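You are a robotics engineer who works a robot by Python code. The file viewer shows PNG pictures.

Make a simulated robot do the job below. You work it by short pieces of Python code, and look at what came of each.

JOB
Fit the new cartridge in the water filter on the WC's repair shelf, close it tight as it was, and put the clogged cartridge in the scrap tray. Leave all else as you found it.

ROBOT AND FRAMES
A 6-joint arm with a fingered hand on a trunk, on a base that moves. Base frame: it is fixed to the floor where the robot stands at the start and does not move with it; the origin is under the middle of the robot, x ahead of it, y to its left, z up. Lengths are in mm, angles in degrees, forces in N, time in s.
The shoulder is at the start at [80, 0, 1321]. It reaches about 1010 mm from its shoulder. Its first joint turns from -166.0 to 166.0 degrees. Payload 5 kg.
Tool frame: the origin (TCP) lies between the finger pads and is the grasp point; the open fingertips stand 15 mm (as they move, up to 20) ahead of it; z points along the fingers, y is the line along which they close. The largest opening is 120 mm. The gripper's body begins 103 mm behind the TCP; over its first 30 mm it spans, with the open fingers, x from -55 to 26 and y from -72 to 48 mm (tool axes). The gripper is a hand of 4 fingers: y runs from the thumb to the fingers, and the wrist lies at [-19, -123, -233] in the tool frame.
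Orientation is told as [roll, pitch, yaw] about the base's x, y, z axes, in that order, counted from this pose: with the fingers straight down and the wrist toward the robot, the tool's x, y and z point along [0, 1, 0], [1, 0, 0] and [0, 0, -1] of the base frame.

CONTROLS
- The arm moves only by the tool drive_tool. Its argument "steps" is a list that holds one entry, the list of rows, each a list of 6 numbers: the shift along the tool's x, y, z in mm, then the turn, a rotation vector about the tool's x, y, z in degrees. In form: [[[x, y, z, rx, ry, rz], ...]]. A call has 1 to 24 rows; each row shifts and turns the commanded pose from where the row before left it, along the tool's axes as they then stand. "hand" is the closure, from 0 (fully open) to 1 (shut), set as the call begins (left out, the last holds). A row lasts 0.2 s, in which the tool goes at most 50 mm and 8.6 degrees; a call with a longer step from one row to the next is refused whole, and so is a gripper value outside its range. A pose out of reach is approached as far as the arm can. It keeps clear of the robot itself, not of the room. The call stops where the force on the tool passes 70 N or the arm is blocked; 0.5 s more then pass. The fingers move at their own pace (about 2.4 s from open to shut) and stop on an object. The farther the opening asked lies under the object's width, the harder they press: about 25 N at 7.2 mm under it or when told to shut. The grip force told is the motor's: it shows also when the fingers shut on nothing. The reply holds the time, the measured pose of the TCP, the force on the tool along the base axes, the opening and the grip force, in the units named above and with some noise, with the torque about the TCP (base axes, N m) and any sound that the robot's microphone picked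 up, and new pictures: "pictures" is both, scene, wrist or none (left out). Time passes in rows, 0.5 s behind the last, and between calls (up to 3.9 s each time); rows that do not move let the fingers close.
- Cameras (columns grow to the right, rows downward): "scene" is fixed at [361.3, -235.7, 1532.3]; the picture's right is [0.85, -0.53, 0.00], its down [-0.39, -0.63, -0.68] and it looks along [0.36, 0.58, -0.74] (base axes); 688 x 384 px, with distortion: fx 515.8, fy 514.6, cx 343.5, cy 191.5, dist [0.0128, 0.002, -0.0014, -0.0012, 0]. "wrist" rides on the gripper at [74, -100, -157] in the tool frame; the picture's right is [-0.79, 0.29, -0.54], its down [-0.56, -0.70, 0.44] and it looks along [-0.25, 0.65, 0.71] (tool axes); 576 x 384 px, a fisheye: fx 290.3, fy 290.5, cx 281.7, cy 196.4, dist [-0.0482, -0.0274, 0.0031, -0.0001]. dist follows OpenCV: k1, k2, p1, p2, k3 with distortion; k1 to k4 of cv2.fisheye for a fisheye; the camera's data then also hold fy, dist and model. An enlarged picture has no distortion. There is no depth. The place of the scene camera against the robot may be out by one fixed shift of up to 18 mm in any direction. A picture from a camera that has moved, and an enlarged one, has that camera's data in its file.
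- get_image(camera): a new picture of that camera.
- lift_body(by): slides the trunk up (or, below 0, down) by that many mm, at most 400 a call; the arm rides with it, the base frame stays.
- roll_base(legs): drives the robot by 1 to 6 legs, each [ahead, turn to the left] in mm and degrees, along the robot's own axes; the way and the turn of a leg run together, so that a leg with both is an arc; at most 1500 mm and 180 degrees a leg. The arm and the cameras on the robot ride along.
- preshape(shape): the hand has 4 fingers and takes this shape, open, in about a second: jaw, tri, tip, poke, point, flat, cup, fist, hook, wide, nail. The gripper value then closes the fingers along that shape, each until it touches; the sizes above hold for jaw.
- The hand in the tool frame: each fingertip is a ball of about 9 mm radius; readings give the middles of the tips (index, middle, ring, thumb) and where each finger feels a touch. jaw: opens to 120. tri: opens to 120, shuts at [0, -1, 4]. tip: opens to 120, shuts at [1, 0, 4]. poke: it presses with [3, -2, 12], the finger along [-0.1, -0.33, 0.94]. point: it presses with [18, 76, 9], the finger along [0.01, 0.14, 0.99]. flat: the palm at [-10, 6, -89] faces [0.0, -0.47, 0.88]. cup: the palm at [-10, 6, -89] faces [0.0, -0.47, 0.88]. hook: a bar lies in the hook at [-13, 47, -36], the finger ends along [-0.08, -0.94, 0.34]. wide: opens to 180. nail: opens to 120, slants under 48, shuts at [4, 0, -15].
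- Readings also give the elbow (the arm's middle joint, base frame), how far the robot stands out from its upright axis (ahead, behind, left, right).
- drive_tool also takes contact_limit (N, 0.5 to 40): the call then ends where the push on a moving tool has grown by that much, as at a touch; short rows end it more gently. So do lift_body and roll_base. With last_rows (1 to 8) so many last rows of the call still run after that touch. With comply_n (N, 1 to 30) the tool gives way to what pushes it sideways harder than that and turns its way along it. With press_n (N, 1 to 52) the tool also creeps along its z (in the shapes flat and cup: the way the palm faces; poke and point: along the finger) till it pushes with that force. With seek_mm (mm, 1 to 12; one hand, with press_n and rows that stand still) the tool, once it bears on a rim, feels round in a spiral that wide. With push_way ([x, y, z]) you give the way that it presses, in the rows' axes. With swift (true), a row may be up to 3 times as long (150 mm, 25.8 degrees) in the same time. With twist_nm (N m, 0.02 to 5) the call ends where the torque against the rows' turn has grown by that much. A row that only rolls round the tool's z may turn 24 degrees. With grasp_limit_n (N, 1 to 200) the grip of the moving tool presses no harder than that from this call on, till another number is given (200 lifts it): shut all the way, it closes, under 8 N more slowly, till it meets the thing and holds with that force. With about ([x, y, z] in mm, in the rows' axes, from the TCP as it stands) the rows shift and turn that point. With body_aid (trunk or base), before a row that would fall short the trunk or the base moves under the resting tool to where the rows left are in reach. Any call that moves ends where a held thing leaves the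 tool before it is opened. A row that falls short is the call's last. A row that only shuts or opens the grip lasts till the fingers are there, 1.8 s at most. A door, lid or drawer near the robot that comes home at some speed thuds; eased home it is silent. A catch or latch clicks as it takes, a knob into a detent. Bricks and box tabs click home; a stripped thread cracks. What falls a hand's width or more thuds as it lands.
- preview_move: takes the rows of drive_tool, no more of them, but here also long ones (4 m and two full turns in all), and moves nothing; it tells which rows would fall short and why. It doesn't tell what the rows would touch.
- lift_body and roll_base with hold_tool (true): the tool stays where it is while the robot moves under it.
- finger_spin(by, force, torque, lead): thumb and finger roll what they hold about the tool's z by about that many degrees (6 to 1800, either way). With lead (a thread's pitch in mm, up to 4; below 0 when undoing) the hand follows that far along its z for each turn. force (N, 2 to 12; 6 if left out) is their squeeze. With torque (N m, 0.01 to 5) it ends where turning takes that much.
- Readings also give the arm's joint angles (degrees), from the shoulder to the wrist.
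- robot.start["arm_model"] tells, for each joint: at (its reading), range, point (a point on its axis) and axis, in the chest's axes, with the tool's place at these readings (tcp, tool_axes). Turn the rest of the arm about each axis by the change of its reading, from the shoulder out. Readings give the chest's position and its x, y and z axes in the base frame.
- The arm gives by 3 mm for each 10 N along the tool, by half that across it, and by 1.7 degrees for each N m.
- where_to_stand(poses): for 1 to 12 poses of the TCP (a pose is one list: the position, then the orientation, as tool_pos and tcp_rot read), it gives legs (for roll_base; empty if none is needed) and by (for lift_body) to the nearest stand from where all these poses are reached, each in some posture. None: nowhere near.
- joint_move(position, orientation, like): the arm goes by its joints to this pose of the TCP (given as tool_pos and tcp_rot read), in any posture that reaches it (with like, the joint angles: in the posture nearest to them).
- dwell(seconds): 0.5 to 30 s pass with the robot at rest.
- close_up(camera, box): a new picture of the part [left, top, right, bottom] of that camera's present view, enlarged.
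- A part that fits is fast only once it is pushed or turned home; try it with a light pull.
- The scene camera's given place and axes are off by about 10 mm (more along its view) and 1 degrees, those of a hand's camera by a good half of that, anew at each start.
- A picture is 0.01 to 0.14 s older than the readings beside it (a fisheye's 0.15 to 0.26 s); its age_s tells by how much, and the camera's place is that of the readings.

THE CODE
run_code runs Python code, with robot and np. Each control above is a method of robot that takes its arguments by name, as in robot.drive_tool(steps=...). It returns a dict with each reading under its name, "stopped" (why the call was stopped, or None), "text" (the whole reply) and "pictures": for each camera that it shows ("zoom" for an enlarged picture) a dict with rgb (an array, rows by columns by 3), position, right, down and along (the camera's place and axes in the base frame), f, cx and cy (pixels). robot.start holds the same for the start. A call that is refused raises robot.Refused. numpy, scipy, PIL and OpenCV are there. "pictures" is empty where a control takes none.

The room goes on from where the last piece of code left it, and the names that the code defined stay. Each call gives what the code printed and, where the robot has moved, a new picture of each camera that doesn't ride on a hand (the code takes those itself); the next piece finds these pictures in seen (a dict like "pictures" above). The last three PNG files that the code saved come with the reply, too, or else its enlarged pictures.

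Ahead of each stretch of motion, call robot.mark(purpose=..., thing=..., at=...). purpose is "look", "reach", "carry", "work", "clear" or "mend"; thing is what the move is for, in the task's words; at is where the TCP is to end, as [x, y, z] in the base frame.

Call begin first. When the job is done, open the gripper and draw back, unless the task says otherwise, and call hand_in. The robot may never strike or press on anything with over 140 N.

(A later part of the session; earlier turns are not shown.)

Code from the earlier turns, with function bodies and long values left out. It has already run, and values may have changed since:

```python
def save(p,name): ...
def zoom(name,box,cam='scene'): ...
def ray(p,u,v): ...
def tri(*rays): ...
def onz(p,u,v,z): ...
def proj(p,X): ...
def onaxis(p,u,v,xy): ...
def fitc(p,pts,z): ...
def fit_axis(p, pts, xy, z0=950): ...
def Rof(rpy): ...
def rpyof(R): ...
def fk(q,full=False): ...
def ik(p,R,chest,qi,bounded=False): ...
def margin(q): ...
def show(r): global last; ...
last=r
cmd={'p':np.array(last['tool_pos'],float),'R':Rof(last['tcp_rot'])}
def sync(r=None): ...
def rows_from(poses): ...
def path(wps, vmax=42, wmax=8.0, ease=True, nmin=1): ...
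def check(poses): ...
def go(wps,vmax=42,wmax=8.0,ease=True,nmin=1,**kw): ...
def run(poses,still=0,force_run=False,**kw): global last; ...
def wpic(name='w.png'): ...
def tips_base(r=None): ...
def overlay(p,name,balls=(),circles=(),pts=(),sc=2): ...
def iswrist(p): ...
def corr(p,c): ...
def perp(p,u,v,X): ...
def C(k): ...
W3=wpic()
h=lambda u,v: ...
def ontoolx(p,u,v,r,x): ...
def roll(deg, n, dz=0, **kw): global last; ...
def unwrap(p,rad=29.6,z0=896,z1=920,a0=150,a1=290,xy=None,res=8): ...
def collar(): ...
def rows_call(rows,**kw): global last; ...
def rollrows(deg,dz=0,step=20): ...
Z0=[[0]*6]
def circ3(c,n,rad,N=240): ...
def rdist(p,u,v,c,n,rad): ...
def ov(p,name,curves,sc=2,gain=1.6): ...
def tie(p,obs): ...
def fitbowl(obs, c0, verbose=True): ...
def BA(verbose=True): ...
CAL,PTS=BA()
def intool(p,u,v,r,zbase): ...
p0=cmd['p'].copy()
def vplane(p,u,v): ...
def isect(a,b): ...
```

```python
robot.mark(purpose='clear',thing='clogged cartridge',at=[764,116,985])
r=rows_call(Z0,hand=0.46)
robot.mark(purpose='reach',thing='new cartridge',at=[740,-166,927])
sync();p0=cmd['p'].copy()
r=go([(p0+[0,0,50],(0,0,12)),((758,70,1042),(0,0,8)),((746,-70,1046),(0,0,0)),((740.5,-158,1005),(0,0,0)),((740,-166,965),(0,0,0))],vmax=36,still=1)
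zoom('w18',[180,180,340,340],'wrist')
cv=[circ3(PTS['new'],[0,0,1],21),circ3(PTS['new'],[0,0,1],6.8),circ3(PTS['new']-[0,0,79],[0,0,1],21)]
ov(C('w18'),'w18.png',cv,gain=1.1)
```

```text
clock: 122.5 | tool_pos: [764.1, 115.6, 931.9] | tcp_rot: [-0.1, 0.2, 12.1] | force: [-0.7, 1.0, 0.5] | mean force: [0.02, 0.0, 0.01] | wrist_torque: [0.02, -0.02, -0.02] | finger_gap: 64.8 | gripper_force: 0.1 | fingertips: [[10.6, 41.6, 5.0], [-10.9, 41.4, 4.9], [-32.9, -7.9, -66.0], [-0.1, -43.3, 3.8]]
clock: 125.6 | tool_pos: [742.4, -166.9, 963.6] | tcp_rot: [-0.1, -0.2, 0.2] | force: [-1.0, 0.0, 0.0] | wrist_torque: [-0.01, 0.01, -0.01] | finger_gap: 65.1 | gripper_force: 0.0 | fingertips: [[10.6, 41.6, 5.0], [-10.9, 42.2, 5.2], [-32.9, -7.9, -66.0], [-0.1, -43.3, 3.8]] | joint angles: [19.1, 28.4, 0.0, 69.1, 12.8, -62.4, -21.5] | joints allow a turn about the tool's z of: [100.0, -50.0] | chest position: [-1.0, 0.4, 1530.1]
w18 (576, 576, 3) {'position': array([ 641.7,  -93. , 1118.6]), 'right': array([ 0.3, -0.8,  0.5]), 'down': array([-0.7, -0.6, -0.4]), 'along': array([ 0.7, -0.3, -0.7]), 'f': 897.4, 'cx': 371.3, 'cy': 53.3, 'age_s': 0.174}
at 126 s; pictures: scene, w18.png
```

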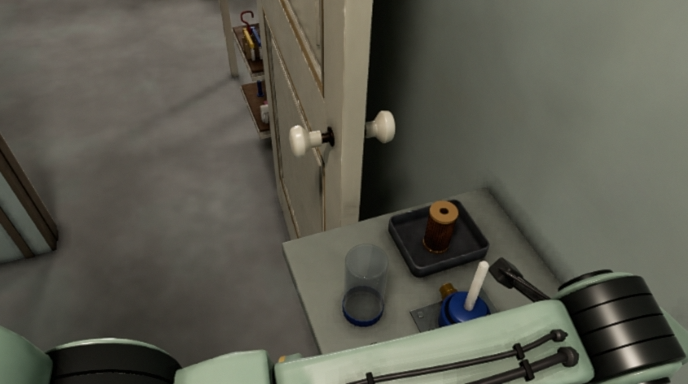

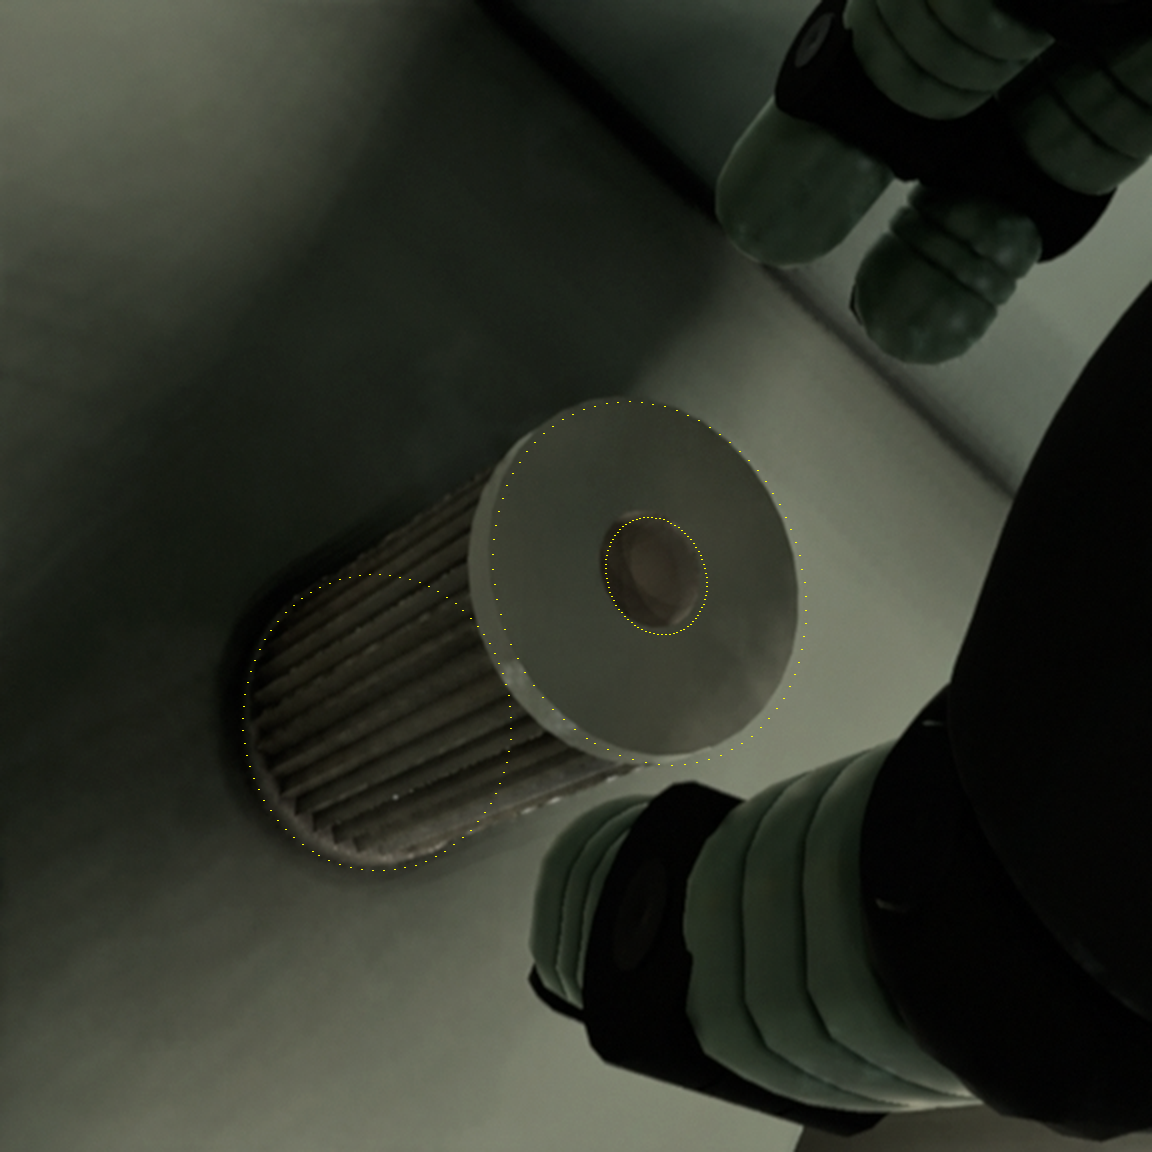

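```python
r18=last
X=onz(C('w18'),*h(650,569),939.5);print(X)
sync()
r=go([((X[0]+0.2,X[1],927),(0,0,0))],vmax=14)
r=rows_call(Z0*2,hand=1.0,grasp_limit_n=12)
zoom('w19',[160,180,340,350],'wrist')
```

```text
[ 740.4 -164.8  939.5]
clock: 126.8 | tool_pos: [740.3, -164.0, 926.8] | tcp_rot: [-0.1, -0.1, 0.2] | force: [-0.6, 0.0, 0.4] | wrist_torque: [-0.01, 0.01, -0.05] | finger_gap: 65.1 | gripper_force: 0.0 | fingertips: [[10.6, 41.6, 5.0], [-10.9, 42.2, 5.2], [-32.9, -7.9, -66.0], [-0.1, -43.3, 3.8]] | joint angles: [18.9, 28.1, 0.0, 63.4, 13.5, -56.7, -22.9] | joints allow a turn about the tool's z of: [90.0, -50.0] | chest position: [-0.8, 0.5, 1530.1]
clock: 128.7 | tool_pos: [740.3, -164.2, 927.0] | tcp_rot: [-0.1, -0.1, 0.2] | force: [-0.7, 0.0, 1.0] | mean force: [0.05, 0.1, 0.09] | wrist_torque: [-0.02, -0.02, 0.0] | finger_gap: 34.2 | gripper_force: 11.7 | fingertips: [[10.8, 26.3, 4.9], [-11.3, 24.5, 4.9], [-33.5, -7.7, -71.3], [0.9, -28.7, 3.4]] | touch: [[8.4, 20.1, 4.0], [-8.6, 18.8, 5.5], -, [0.6, -19.6, 2.8]]
w19 (576, 576, 3) {'position': array([ 638.9,  -90.5, 1084.3]), 'right': array([ 0.3, -0.8,  0.5]), 'down': array([-0.7, -0.6, -0.4]), 'along': array([ 0.7, -0.3, -0.7]), 'f': 769.4, 'cx': 398.3, 'cy': 59.6, 'age_s': 0.176}
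at 129 s; pictures: scene, w19.png
```

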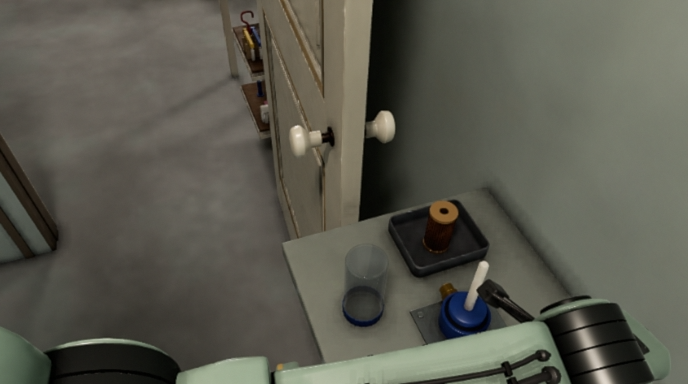

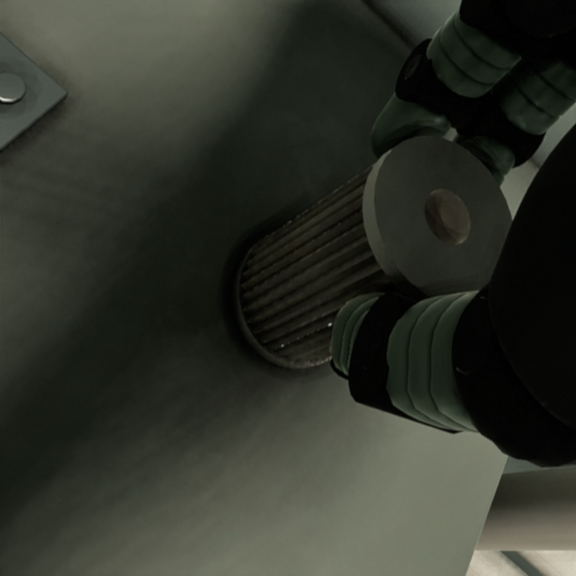

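```python
r19=last
robot.mark(purpose='carry',thing='new cartridge',at=[705,-19,979])
sync();p0=cmd['p'].copy()
r=go([(p0+[0,2,50],(0,0,0)),((730,-120,1075),(0,0,0)),((712,-50,1100),(0,0,0)),((705,-19.5,1088),(0,0,0))],vmax=30,still=1)
r20=last
zoom('w20',[180,200,320,340],'wrist');zoom('s20',[445,215,535,325])
ov(C('w20'),'w20.png',[],gain=1.3);ov(C('s20'),'s20.png',[],gain=1.2)
```

```text
clock: 131.5 | tool_pos: [706.4, -21.1, 1089.0] | tcp_rot: [0.1, 0.3, -0.4] | force: [-0.5, -0.7, 0.1] | wrist_torque: [0.01, 0.01, 0.01] | finger_gap: 33.6 | gripper_force: 11.4 | fingertips: [[11.1, 25.3, 5.3], [-11.3, 24.3, 4.4], [-32.7, -4.8, -78.5], [0.9, -28.7, 3.4]] | touch: [[8.0, 19.9, 4.1], [-9.0, 18.4, 5.3], -, [0.3, -20.5, 2.4]] | joint angles: [4.5, 23.7, 0.0, 98.9, 2.5, -85.9, -3.4] | joints allow a turn about the tool's z of: [90.0, -120.0] | chest position: [-0.7, 0.3, 1530.1]
w20 (576, 576, 3) {'position': array([ 609.8,   52.9, 1246.7]), 'right': array([ 0.3, -0.8,  0.5]), 'down': array([-0.7, -0.6, -0.4]), 'along': array([ 0.6, -0.3, -0.7]), 'f': 1010.4, 'cx': 421.8, 'cy': -12.6, 'age_s': 0.177}
s20 (382, 688, 3) {'position': array([ 361.3, -235.7, 1532.3]), 'right': array([ 0.9, -0.5,  0. ]), 'down': array([-0.4, -0.6, -0.7]), 'along': array([ 0.4,  0.6, -0.7]), 'f': 1788.5, 'cx': -164.0, 'cy': -81.9, 'age_s': 0.025}
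at 132 s; pictures: scene, w20.png, s20.png
```

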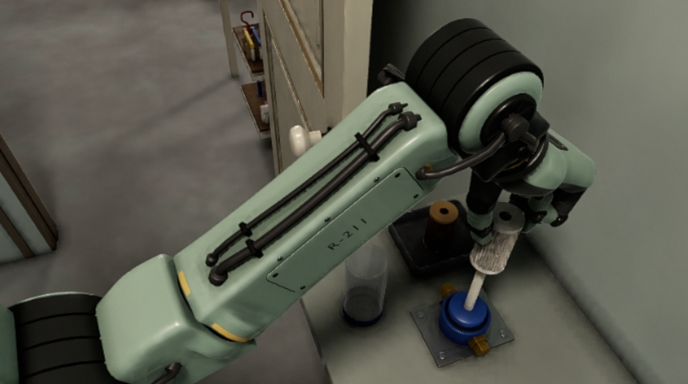

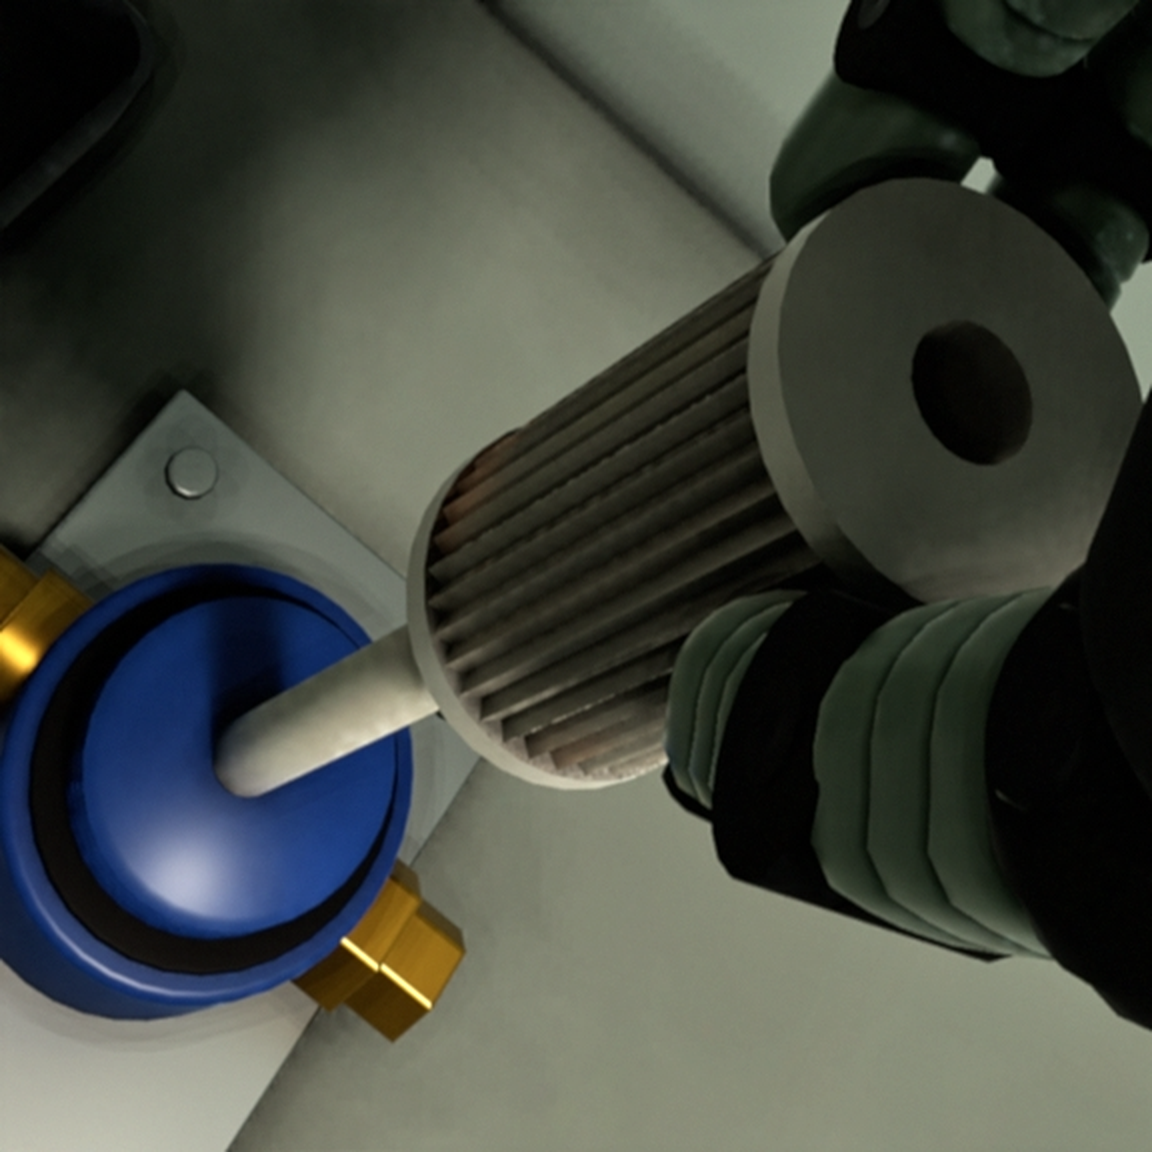

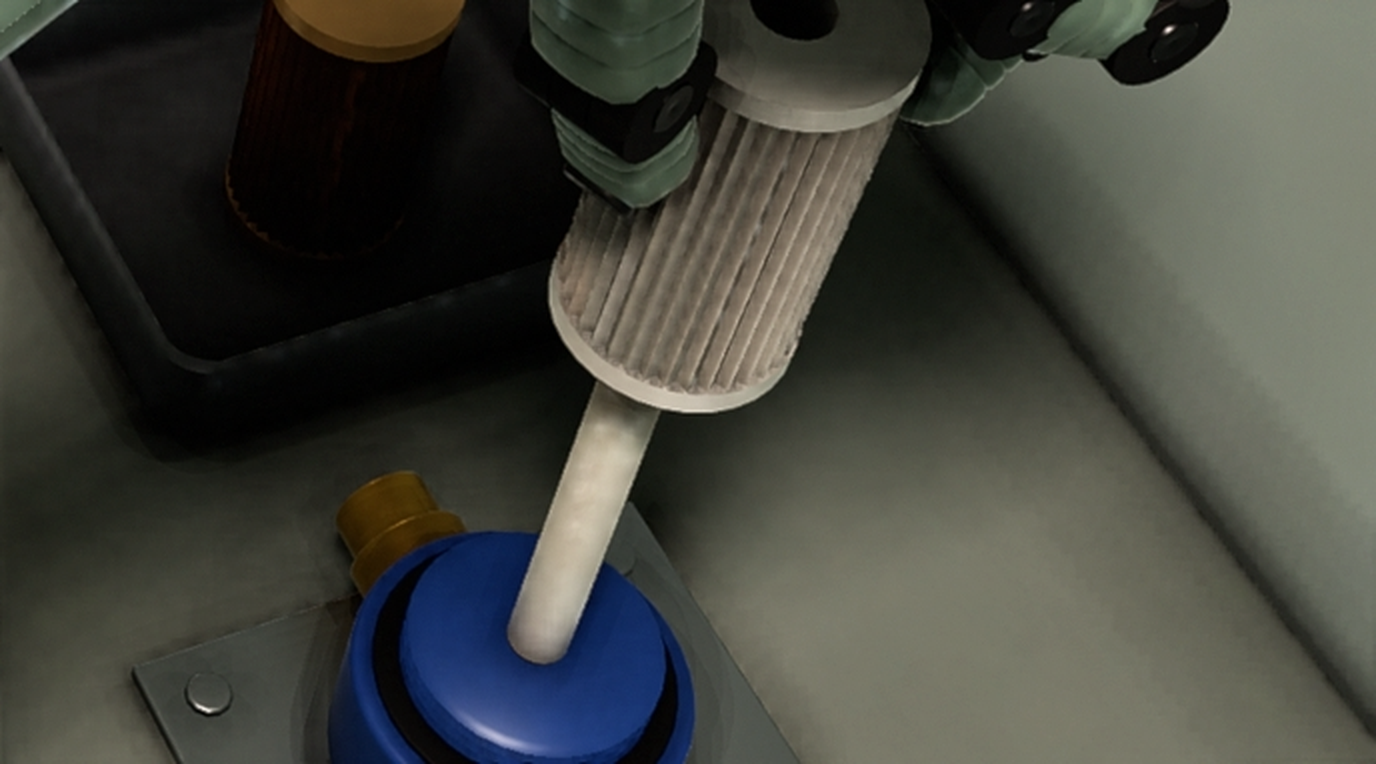

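```python
def az(p,u,v):
    o,d=ray(p,*h(u,v));return np.arctan2(d[1],d[0])
def lateral(p,post_edges,cen):
    # offset (left +) of point cen from the vertical plane through the camera and the post
    a=np.mean([az(p,*q) for q in post_edges]);o=np.array(p['position'])
    nrm=np.array([-np.sin(a),np.cos(a)]);return nrm,float(nrm@(cen[:2]-o[:2]))
def solve_off(L):
    return np.linalg.solve(np.array([l[0] for l in L]),np.array([l[1] for l in L]))
pw,ps=C('w20'),C('s20')
cw=fitc(pw,[h(*q) for q in [(412,560),(407,610),(418,670),(450,725),(500,768),(560,788),(610,786),(440,490)]],1022.5)
cs=fitc(ps,[h(*q) for q in [(548,300),(560,338),(595,378),(650,405),(700,413),(750,403),(785,372)]],1022.5)
print(cw,cs)
ew=[(330,667),(405,626),(350,752),(437,712)];es=[(555,500),(596,382),(620,515),(659,410)]
print([np.degrees(az(pw,*q)) for q in ew],[np.degrees(az(ps,*q)) for q in es])
print('bottom offset',solve_off([lateral(pw,ew,cw[0]),lateral(ps,es,cs[0])]))
tw=onz(pw,*h(971,392),1101.5);ts=onz(ps,*h(795,5),1101.5)
print('top offset',solve_off([lateral(pw,ew,tw),lateral(ps,es,ts)]),tw,ts)
```

```text
(array([706.5, -21.9,  20.9]), np.float64(0.1785914837474749)) (array([705.1, -21.2,  21.1]), np.float64(0.1766482367791582))
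[np.float64(-35.23839590211324), np.float64(-35.29864646573703), np.float64(-40.90413433715665), np.float64(-40.944125103187574)] [np.float64(33.032457006621996), np.float64(33.0807327438853), np.float64(31.37873989606445), np.float64(31.42634747819907)]
bottom offset [ 0.2 -1.8]
top offset [ 1.7 -2. ] [ 708.7  -22.7 1101.5] [ 707.4  -20.9 1101.5]
at 132 s; pictures: none, as the robot has not moved
```

```python
sync();p0=cmd['p'].copy();a0=rpyof(cmd['R'])+[0,-0.9,0]
p1=p0+[-1.3,1.8,-4]
r=run([(p1,Rof(a0))]+[(p1+[0,0,-k*5.0],Rof(a0)) for k in range(1,23)],contact_limit=5)
zoom('w21',[160,180,340,350],'wrist');zoom('s21',[425,240,535,350])
```

```text
clock: 136.8 | tool_pos: [703.7, -17.9, 978.4] | tcp_rot: [0.5, -1.0, -0.3] | force: [3.1, -1.3, -0.5] | wrist_torque: [-0.04, 0.03, 0.0] | finger_gap: 33.7 | gripper_force: 11.7 | fingertips: [[11.0, 26.2, 3.9], [-10.8, 24.9, 4.6], [-32.7, -4.8, -78.5], [-0.8, -27.0, 3.1]] | touch: [[7.4, 20.2, 3.8], [-9.2, 19.4, 5.6], -, [1.1, -20.2, 2.4]] | joint angles: [4.4, 17.8, 0.0, 88.1, 2.9, -68.1, -4.0] | joints allow a turn about the tool's z of: [120.0, -100.0] | chest position: [-0.7, 0.5, 1530.1] | stopped in row 23: the force on the tool changed by as much as was asked; the commanded pose now lies on the row's line, as far along as the tool got
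w21 (576, 576, 3) {'position': array([ 601.5,   55.2, 1135.5]), 'right': array([ 0.3, -0.8,  0.5]), 'down': array([-0.7, -0.6, -0.5]), 'along': array([ 0.7, -0.3, -0.7]), 'f': 769.4, 'cx': 398.3, 'cy': 59.6, 'age_s': 0.186}
s21 (382, 688, 3) {'position': array([ 361.3, -235.7, 1532.3]), 'right': array([ 0.9, -0.5,  0. ]), 'down': array([-0.4, -0.6, -0.7]), 'along': array([ 0.4,  0.6, -0.7]), 'f': 1788.5, 'cx': -129.3, 'cy': -168.8, 'age_s': 0.034}
at 137 s; pictures: scene, w21.png, s21.png
```

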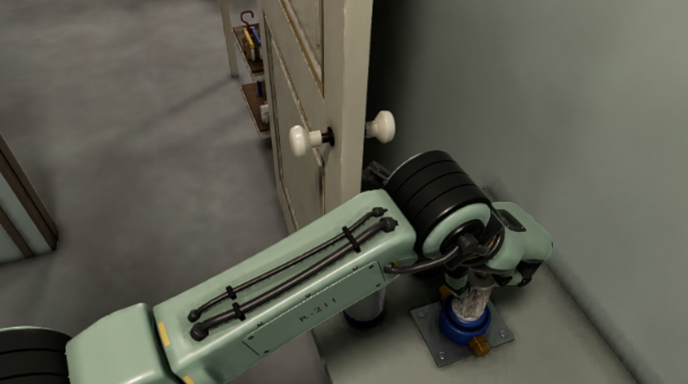

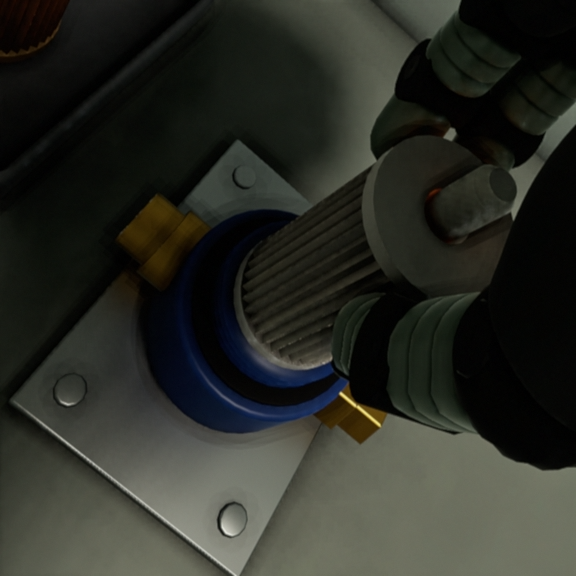

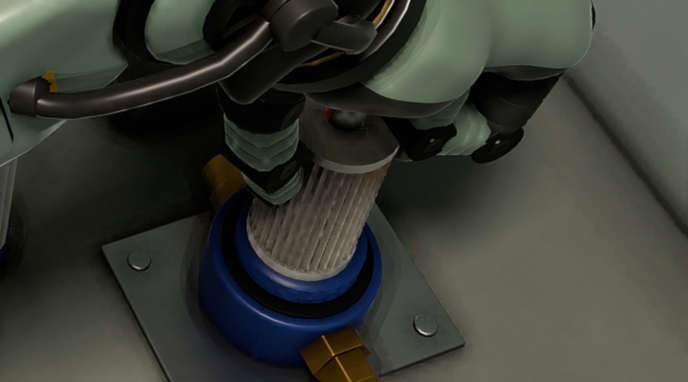

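```python
robot.mark(purpose='clear',thing='new cartridge',at=[704,-18,1030])
r=rows_call(Z0,hand=0.46)
D1=onz(C('w12'),354,273,877.3);D2=onz(C('w13d'),*h(702,546),877.3);print(D1,D2)
robot.mark(purpose='reach',thing='orange spacer disc',at=[606,-109,877])
sync();p0=cmd['p'].copy()
r=go([(p0+[0,0,48],(0,0,0)),((675,-48,1042),(0,0,0)),((620,-97,995),(0,0,0)),((606,-109,930),(0,0,0)),((606,-109,897),(0,0,0))],vmax=34,still=1)
r22=last
zoom('w22',[200,180,340,330],'wrist');ov(C('w22'),'w22.png',[circ3(D1,[0,0,1],21.6),circ3(D1,[0,0,1],6.9)],gain=1.5)
```

```text
clock: 138.4 | tool_pos: [702.5, -17.3, 978.6] | tcp_rot: [0.5, -0.9, -0.3] | force: [0.0, -0.3, 0.4] | mean force: [1.06, 0.03, 0.08] | wrist_torque: [0.02, -0.01, 0.03] | finger_gap: 63.8 | gripper_force: 0.0 | fingertips: [[11.1, 40.9, 4.4], [-10.9, 40.8, 5.5], [-32.8, -8.4, -66.1], [-0.4, -42.5, 3.6]]
[ 606.  -106.9  877.3] [ 609.  -108.4  877.3]
clock: 141.0 | tool_pos: [607.1, -109.3, 898.9] | tcp_rot: [-0.2, 0.0, 0.1] | force: [0.4, 0.3, 0.3] | wrist_torque: [-0.01, 0.02, -0.02] | finger_gap: 63.9 | gripper_force: 0.1 | fingertips: [[11.1, 40.9, 4.4], [-10.9, 40.8, 5.5], [-32.8, -8.4, -66.1], [-0.2, -41.6, 4.4]] | joint angles: [17.8, 6.1, 0.0, 90.8, 11.9, -61.8, -20.2] | joints allow a turn about the tool's z of: [160.0, -110.0] | chest position: [-1.1, 0.6, 1530.1]
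w22 (576, 576, 3) {'position': array([ 506.8,  -35.9, 1056.1]), 'right': array([ 0.3, -0.8,  0.5]), 'down': array([-0.7, -0.6, -0.4]), 'along': array([ 0.7, -0.3, -0.7]), 'f': 994.1, 'cx': 335.3, 'cy': 58.0, 'age_s': 0.197}
at 141 s; pictures: scene, w22.png
```

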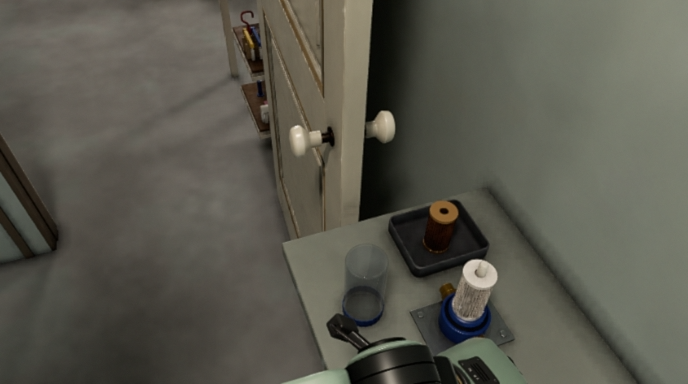

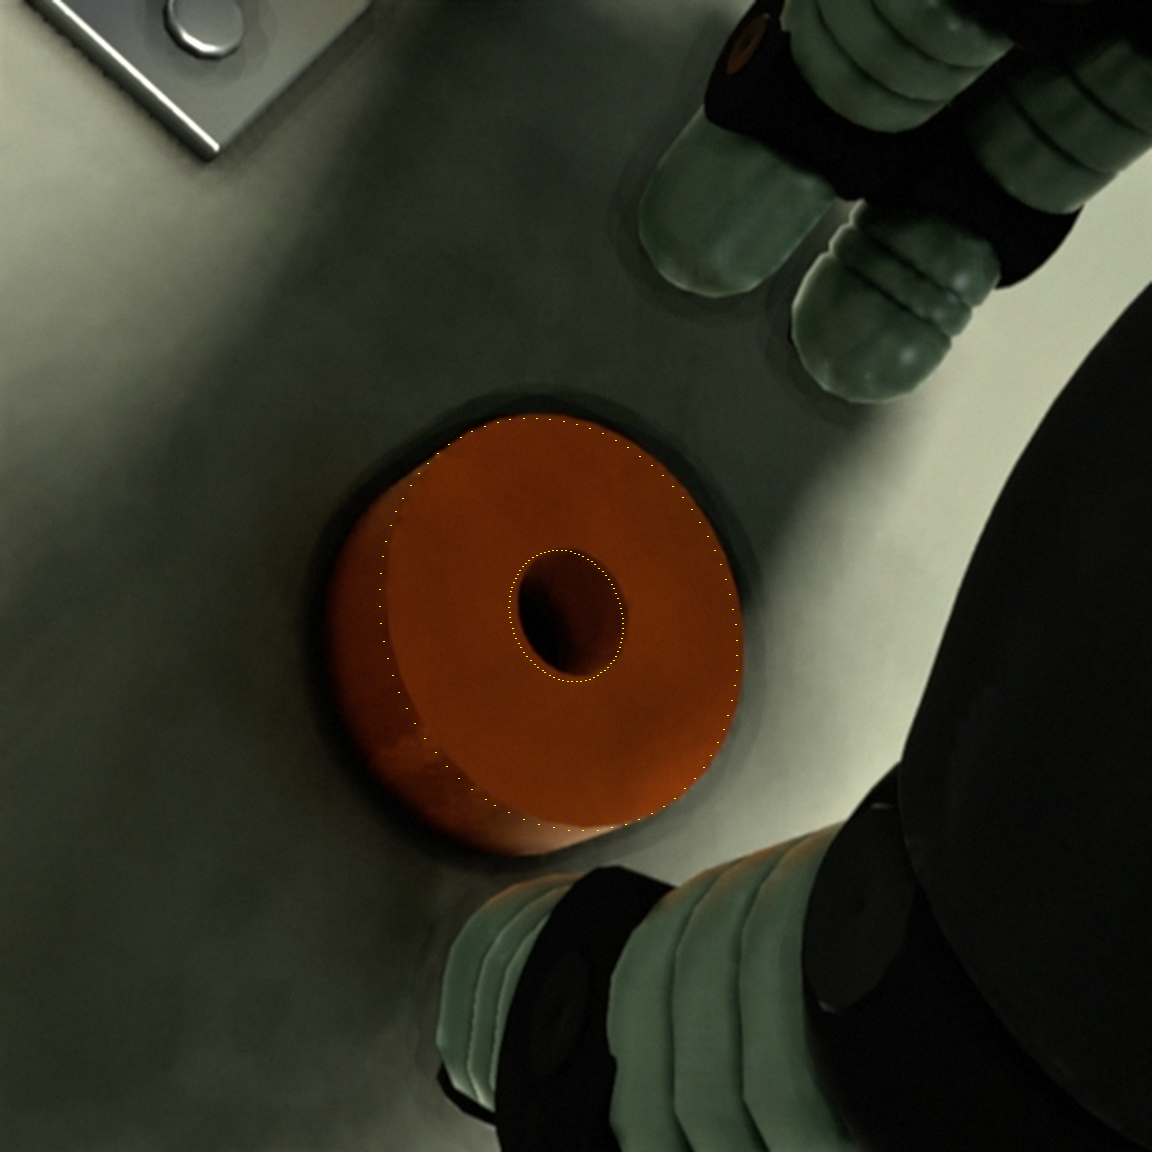

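```python
X=onz(C('w22'),*h(573,612),877.3);print(X)
sync()
tgt=np.array([X[0]-0.3,X[1],0])
r=run([(tgt+[0,0,z],Rof([0,0,0])) for z in (894,889,884,881,879,877.5,876,874.5)],contact_limit=2)
zoom('w23',[200,180,340,330],'wrist')
```

```text
[ 606.7 -107.5  877.3]
clock: 143.5 | tool_pos: [604.9, -109.0, 874.2] | tcp_rot: [-0.2, -0.1, 0.1] | force: [0.2, 0.5, 0.3] | wrist_torque: [-0.05, -0.07, -0.01] | finger_gap: 64.1 | gripper_force: 0.1 | fingertips: [[11.1, 40.9, 4.4], [-10.9, 40.8, 5.5], [-32.8, -8.4, -66.1], [0.2, -42.1, 2.9]] | touch: [-, [-17.2, 39.7, 14.4], -, -] | joint angles: [17.5, 6.0, 0.0, 86.9, 12.3, -57.7, -20.9] | joints allow a turn about the tool's z of: [140.0, -100.0] | chest position: [-1.0, 0.6, 1530.1] | stopped in row 8: the force on the tool changed by as much as was asked; the commanded pose now lies on the row's line, as far along as the tool got
w23 (576, 576, 3) {'position': array([ 505.7,  -33.1, 1031.8]), 'right': array([ 0.3, -0.8,  0.5]), 'down': array([-0.7, -0.6, -0.4]), 'along': array([ 0.7, -0.3, -0.7]), 'f': 994.1, 'cx': 335.3, 'cy': 58.0, 'age_s': 0.185}
at 143 s; pictures: scene, w23.png
```

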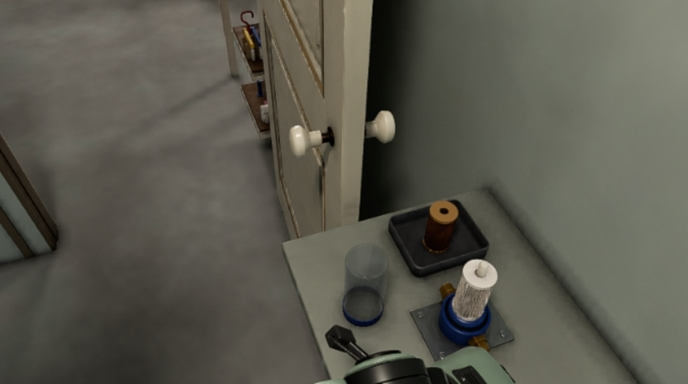

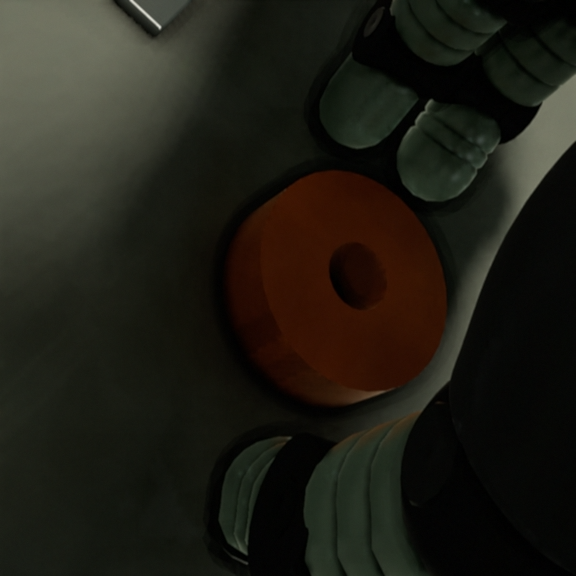

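```python
r=rows_call([[0,0,-0.6,0,0,0]]+Z0*5,hand=1.0,grasp_limit_n=10)
zoom('w24',[200,180,340,330],'wrist')
assert 33<r['finger_gap']<40
robot.mark(purpose='carry',thing='orange spacer disc',at=[705,-19,1006])
sync();p0=cmd['p'].copy()
r=go([(p0+[0,0,45],(0,0,0)),((625,-90,1005),(0,0,0)),((680,-42,1046),(0,0,0)),((705,-19.3,1034),(0,0,0))],vmax=30,still=1)
r25=last
zoom('w25',[200,180,340,330],'wrist');zoom('s25',[450,230,530,310])
ov(C('w25'),'w25.png',[],gain=1.5);ov(C('s25'),'s25.png',[],gain=1.3)
```

```text
clock: 145.4 | tool_pos: [605.7, -108.6, 876.4] | tcp_rot: [-0.2, 0.0, 0.1] | force: [0.0, -0.8, 0.3] | mean force: [0.1, 0.21, 0.18] | wrist_torque: [-0.02, 0.01, -0.01] | finger_gap: 36.5 | gripper_force: 8.4 | fingertips: [[10.3, 26.1, 5.2], [-11.1, 26.2, 4.3], [-33.2, -8.2, -71.3], [0.6, -30.1, 3.1]] | touch: [[7.7, 20.5, 4.9], [-9.5, 18.7, 3.4], -, [0.9, -21.6, 3.6]]
w24 (576, 576, 3) {'position': array([ 507. ,  -34.3, 1032.5]), 'right': array([ 0.3, -0.8,  0.5]), 'down': array([-0.7, -0.6, -0.4]), 'along': array([ 0.7, -0.3, -0.7]), 'f': 994.1, 'cx': 335.3, 'cy': 58.0, 'age_s': 0.186}
clock: 148.1 | tool_pos: [706.7, -19.5, 1034.3] | tcp_rot: [0.0, 0.1, -0.3] | force: [1.0, -0.3, -0.3] | wrist_torque: [-0.01, -0.02, -0.01] | finger_gap: 34.8 | gripper_force: 10.2 | fingertips: [[12.0, 26.9, 5.0], [-10.8, 24.5, 3.8], [-34.0, -5.6, -77.4], [0.6, -30.1, 3.1]] | touch: [[9.0, 20.2, 5.1], [-8.0, 19.7, 4.6], -, [0.7, -21.8, 4.3]] | joint angles: [4.4, 20.7, 0.0, 93.7, 2.5, -77.6, -3.8] | joints allow a turn about the tool's z of: [130.0, -110.0] | chest position: [-1.0, 0.4, 1530.1]
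w25 (576, 576, 3) {'position': array([ 607. ,   53.4, 1191.4]), 'right': array([ 0.3, -0.8,  0.5]), 'down': array([-0.7, -0.6, -0.4]), 'along': array([ 0.6, -0.3, -0.7]), 'f': 994.1, 'cx': 335.3, 'cy': 58.0, 'age_s': 0.187}
s25 (382, 688, 3) {'position': array([ 361.3, -235.7, 1532.3]), 'right': array([ 0.9, -0.5,  0. ]), 'down': array([-0.4, -0.6, -0.7]), 'along': array([ 0.4,  0.6, -0.7]), 'f': 2457.8, 'cx': -354.3, 'cy': -184.2, 'age_s': 0.035}
at 148 s; pictures: scene, w24.png, w25.png, s25.png
```

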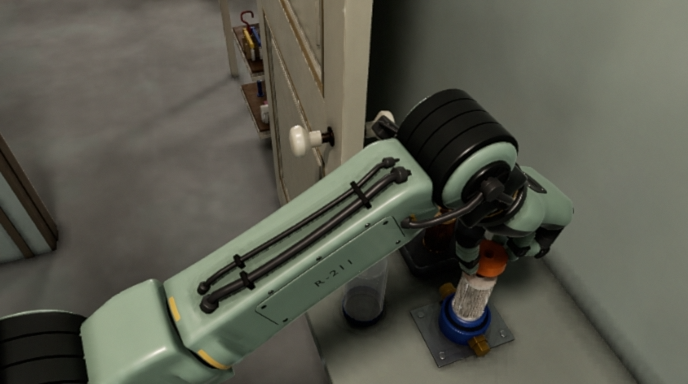

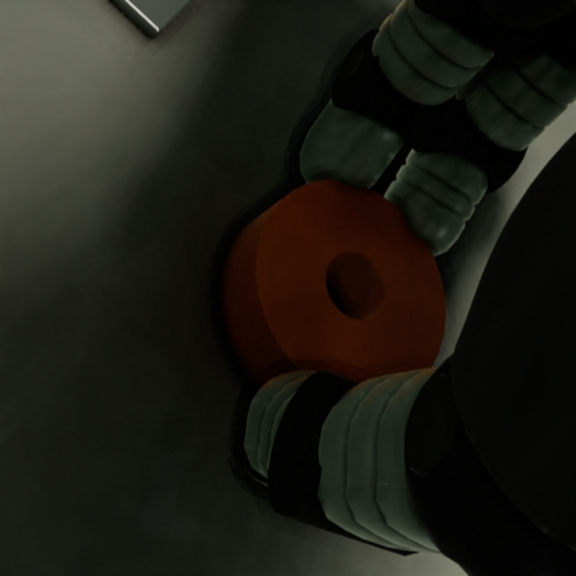

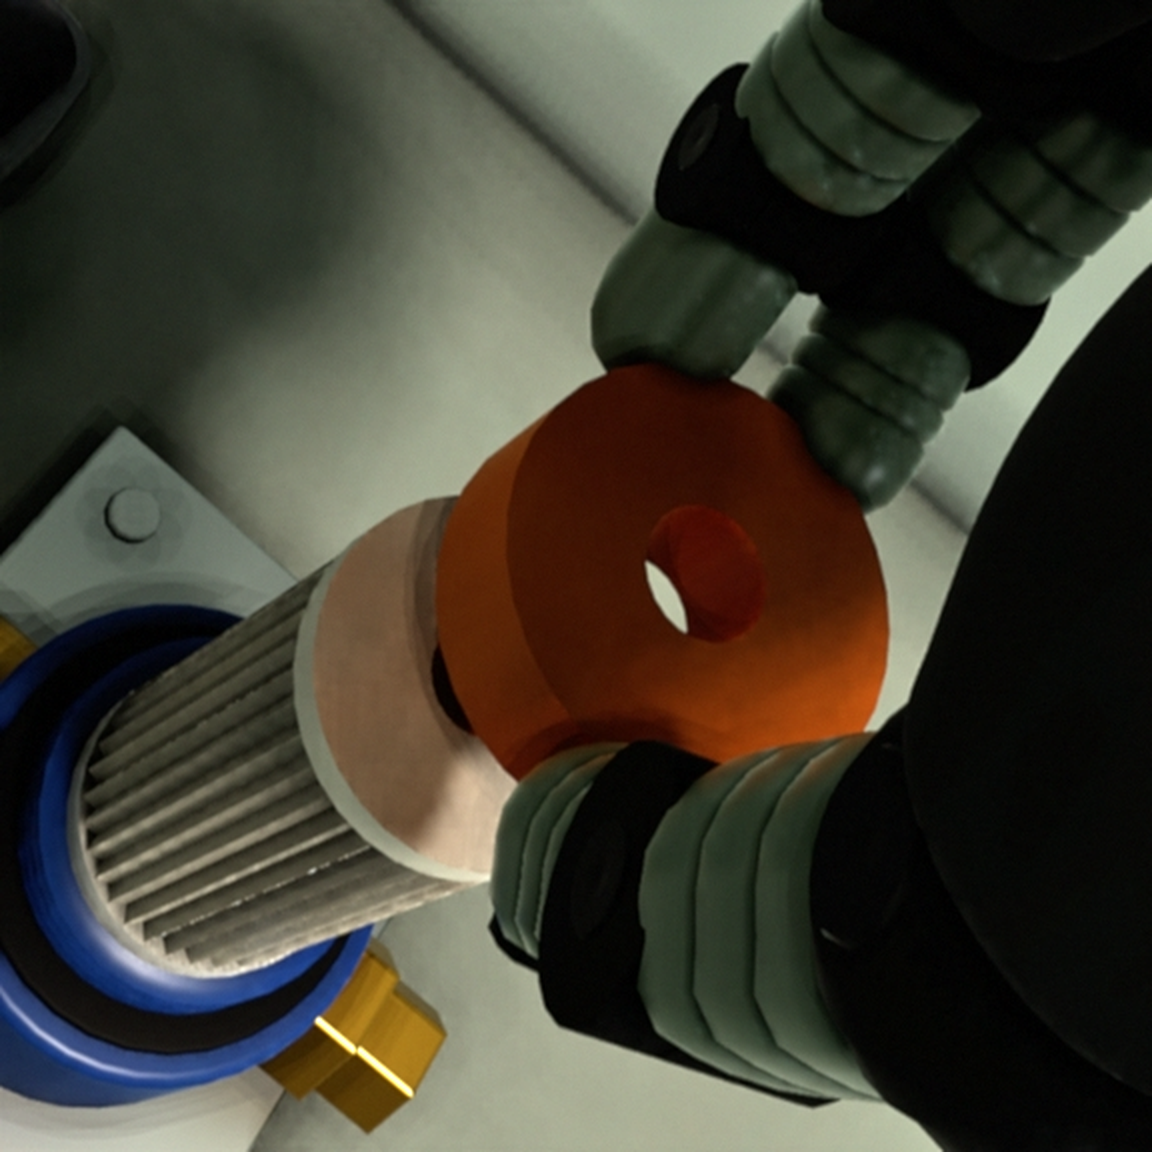

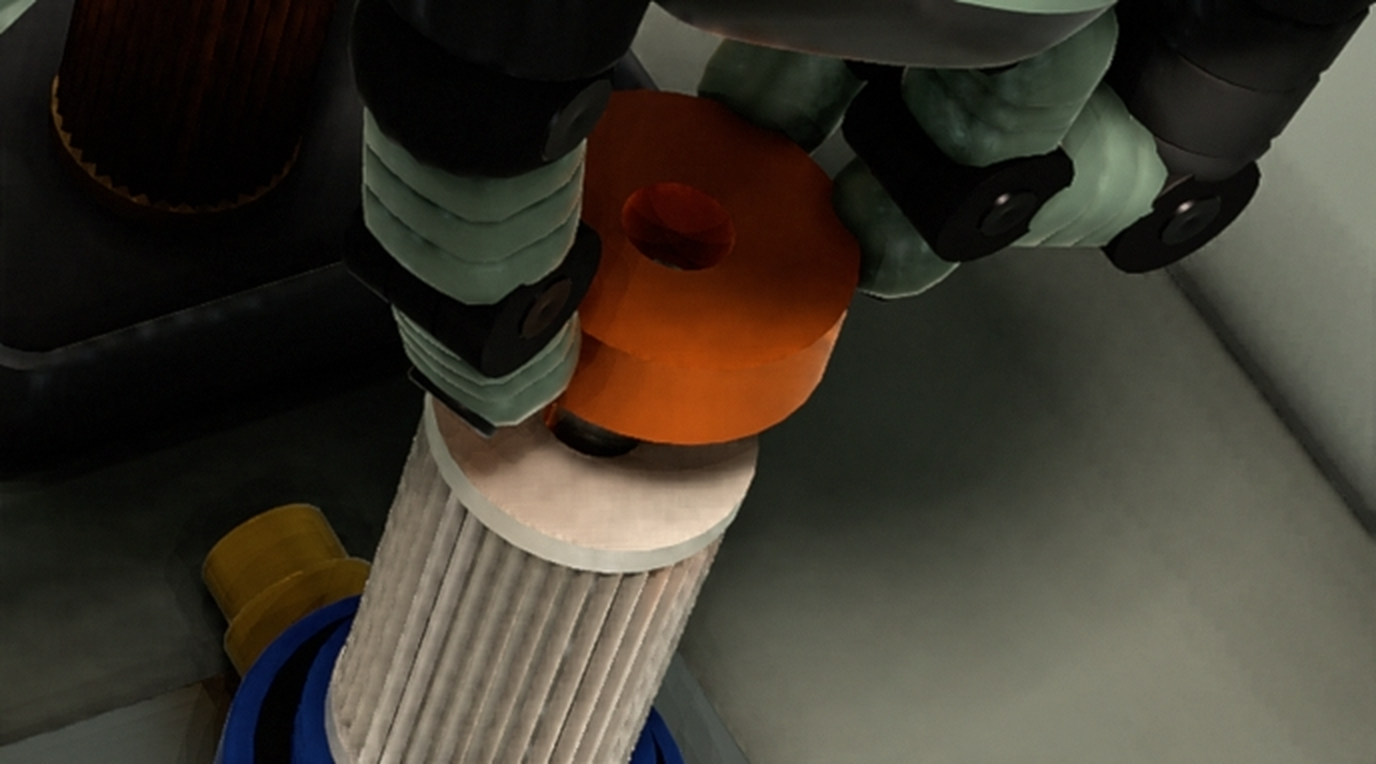

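```python
pw,ps=C('w25'),C('s25')
tw=onz(pw,*h(706,573),1035);ts=onz(ps,*h(678,226),1035)
o=ps['position'];a=np.arctan2(*(PTS['post'][:2]-o[:2])[::-1]);ns=np.array([-np.sin(a),np.cos(a)])
off=solve_off([lateral(pw,[(583,620)],tw),(ns,float(ns@(ts[:2]-o[:2])))]);print(off,tw,ts)
assert np.linalg.norm(off)<4
sync();p0=cmd['p'].copy();Rn=cmd['R']
p1=p0+[-off[0],-off[1],-4]
r=run([(p1,Rn)]+[(p1+[0,0,-k],Rn) for k in (4,8,12,16,20,22.5,25,27,29)],contact_limit=3)
zoom('w26',[200,180,340,330],'wrist');zoom('s26',[450,230,530,310])
```

```text
[-0.5 -1.4] [ 704.4  -20.5 1035. ] [ 703.8  -21.  1035. ]
clock: 150.4 | tool_pos: [706.5, -18.2, 1008.9] | tcp_rot: [0.0, 0.0, -0.3] | force: [-0.2, 0.0, 0.3] | wrist_torque: [-0.05, -0.01, -0.02] | finger_gap: 33.8 | gripper_force: 10.1 | fingertips: [[11.9, 23.4, 4.1], [-10.6, 24.2, 5.1], [-34.0, -5.6, -77.4], [1.2, -29.1, 3.9]] | touch: [[8.6, 19.7, 4.1], [-7.5, 19.3, 4.8], -, [1.8, -21.2, 3.5]] | joint angles: [4.2, 19.6, 0.0, 90.6, 2.4, -73.5, -3.8] | joints allow a turn about the tool's z of: [120.0, -100.0] | chest position: [-1.1, 0.5, 1530.1] | stopped in row 9: the force on the tool changed by as much as was asked; the commanded pose now lies on the row's line, as far along as the tool got
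w26 (576, 576, 3) {'position': array([ 607.8,   55.5, 1164.6]), 'right': array([ 0.3, -0.8,  0.5]), 'down': array([-0.7, -0.6, -0.4]), 'along': array([ 0.6, -0.3, -0.7]), 'f': 994.1, 'cx': 335.3, 'cy': 58.0, 'age_s': 0.188}
s26 (382, 688, 3) {'position': array([ 361.3, -235.7, 1532.3]), 'right': array([ 0.9, -0.5,  0. ]), 'down': array([-0.4, -0.6, -0.7]), 'along': array([ 0.4,  0.6, -0.7]), 'f': 2457.8, 'cx': -354.3, 'cy': -184.2, 'age_s': 0.036}
at 150 s; pictures: scene, w26.png, s26.png
```

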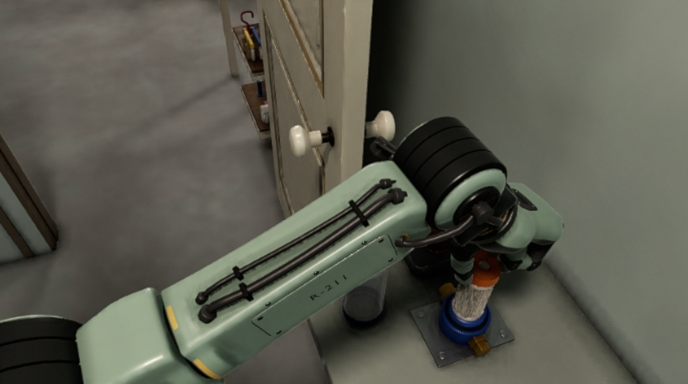

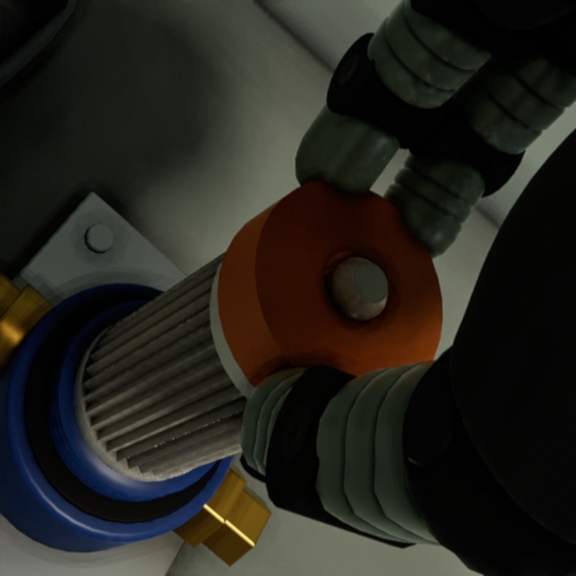

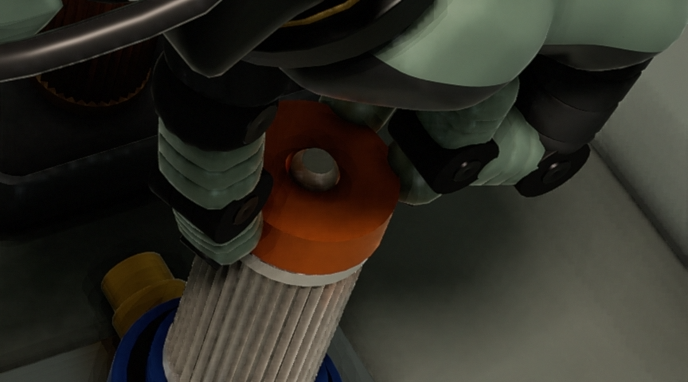

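```python
robot.mark(purpose='clear',thing='orange spacer disc',at=[706,-18,1040])
r=rows_call(Z0,hand=0.46)
robot.mark(purpose='reach',thing='filter bowl',at=[601,75,959])
sync();p0=cmd['p'].copy()
r=go([(p0+[0,0,30],(0,0,0)),((665,18,1052),(0,0,10)),((612,66,1035),(0,0,26)),((601,75,1003),(0,0,30))],vmax=30,still=1,hand=0.34)
r27=last
zoom('w27',[170,180,340,350],'wrist');zoom('s27',[325,235,525,345])
B0=np.array([601.,75,860.5])
cv=[circ3(B0,[0,0,1],29.9),circ3(B0+[0,0,16],[0,0,1],29.6),circ3(B0+[0,0,119.5],[0,0,1],27.4)]
ov(C('w27'),'w27.png',cv,gain=1.3);ov(C('s27'),'s27.png',cv,gain=1.2)
```

```text
clock: 152.1 | tool_pos: [706.6, -18.2, 1008.5] | tcp_rot: [0.0, 0.0, -0.3] | force: [0.0, 0.5, -0.8] | mean force: [0.01, 0.2, 0.38] | wrist_torque: [-0.03, -0.01, 0.0] | finger_gap: 64.1 | gripper_force: 0.0 | fingertips: [[11.4, 40.3, 4.6], [-11.5, 41.4, 5.5], [-32.9, -8.2, -66.2], [0.0, -43.0, 4.7]]
clock: 154.2 | tool_pos: [601.4, 74.2, 1002.3] | tcp_rot: [0.1, 0.1, 30.0] | force: [0.6, 0.1, -0.2] | wrist_torque: [-0.04, -0.01, 0.01] | finger_gap: 78.5 | gripper_force: 0.1 | fingertips: [[11.1, 47.3, 5.5], [-10.9, 47.4, 4.4], [-32.9, -8.2, -66.2], [-0.2, -50.1, 4.0]] | joint angles: [0.5, 8.5, 0.0, 105.4, 18.1, -81.5, -27.9] | joints allow a turn about the tool's z of: [110.0, -80.0] | chest position: [-0.8, 0.5, 1530.1]
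w27 (576, 576, 3) {'position': array([ 479.2,   88.7, 1159.4]), 'right': array([ 0.6, -0.5,  0.5]), 'down': array([-0.3, -0.8, -0.4]), 'along': array([ 0.7,  0.1, -0.7]), 'f': 819.0, 'cx': 385.1, 'cy': 49.0, 'age_s': 0.186}
s27 (382, 688, 3) {'position': array([ 361.3, -235.7, 1532.3]), 'right': array([ 0.9, -0.5,  0. ]), 'down': array([-0.4, -0.6, -0.7]), 'along': array([ 0.4,  0.6, -0.7]), 'f': 1774.7, 'cx': 63.4, 'cy': -148.8, 'age_s': 0.035}
at 154 s; pictures: scene, w27.png, s27.png
```

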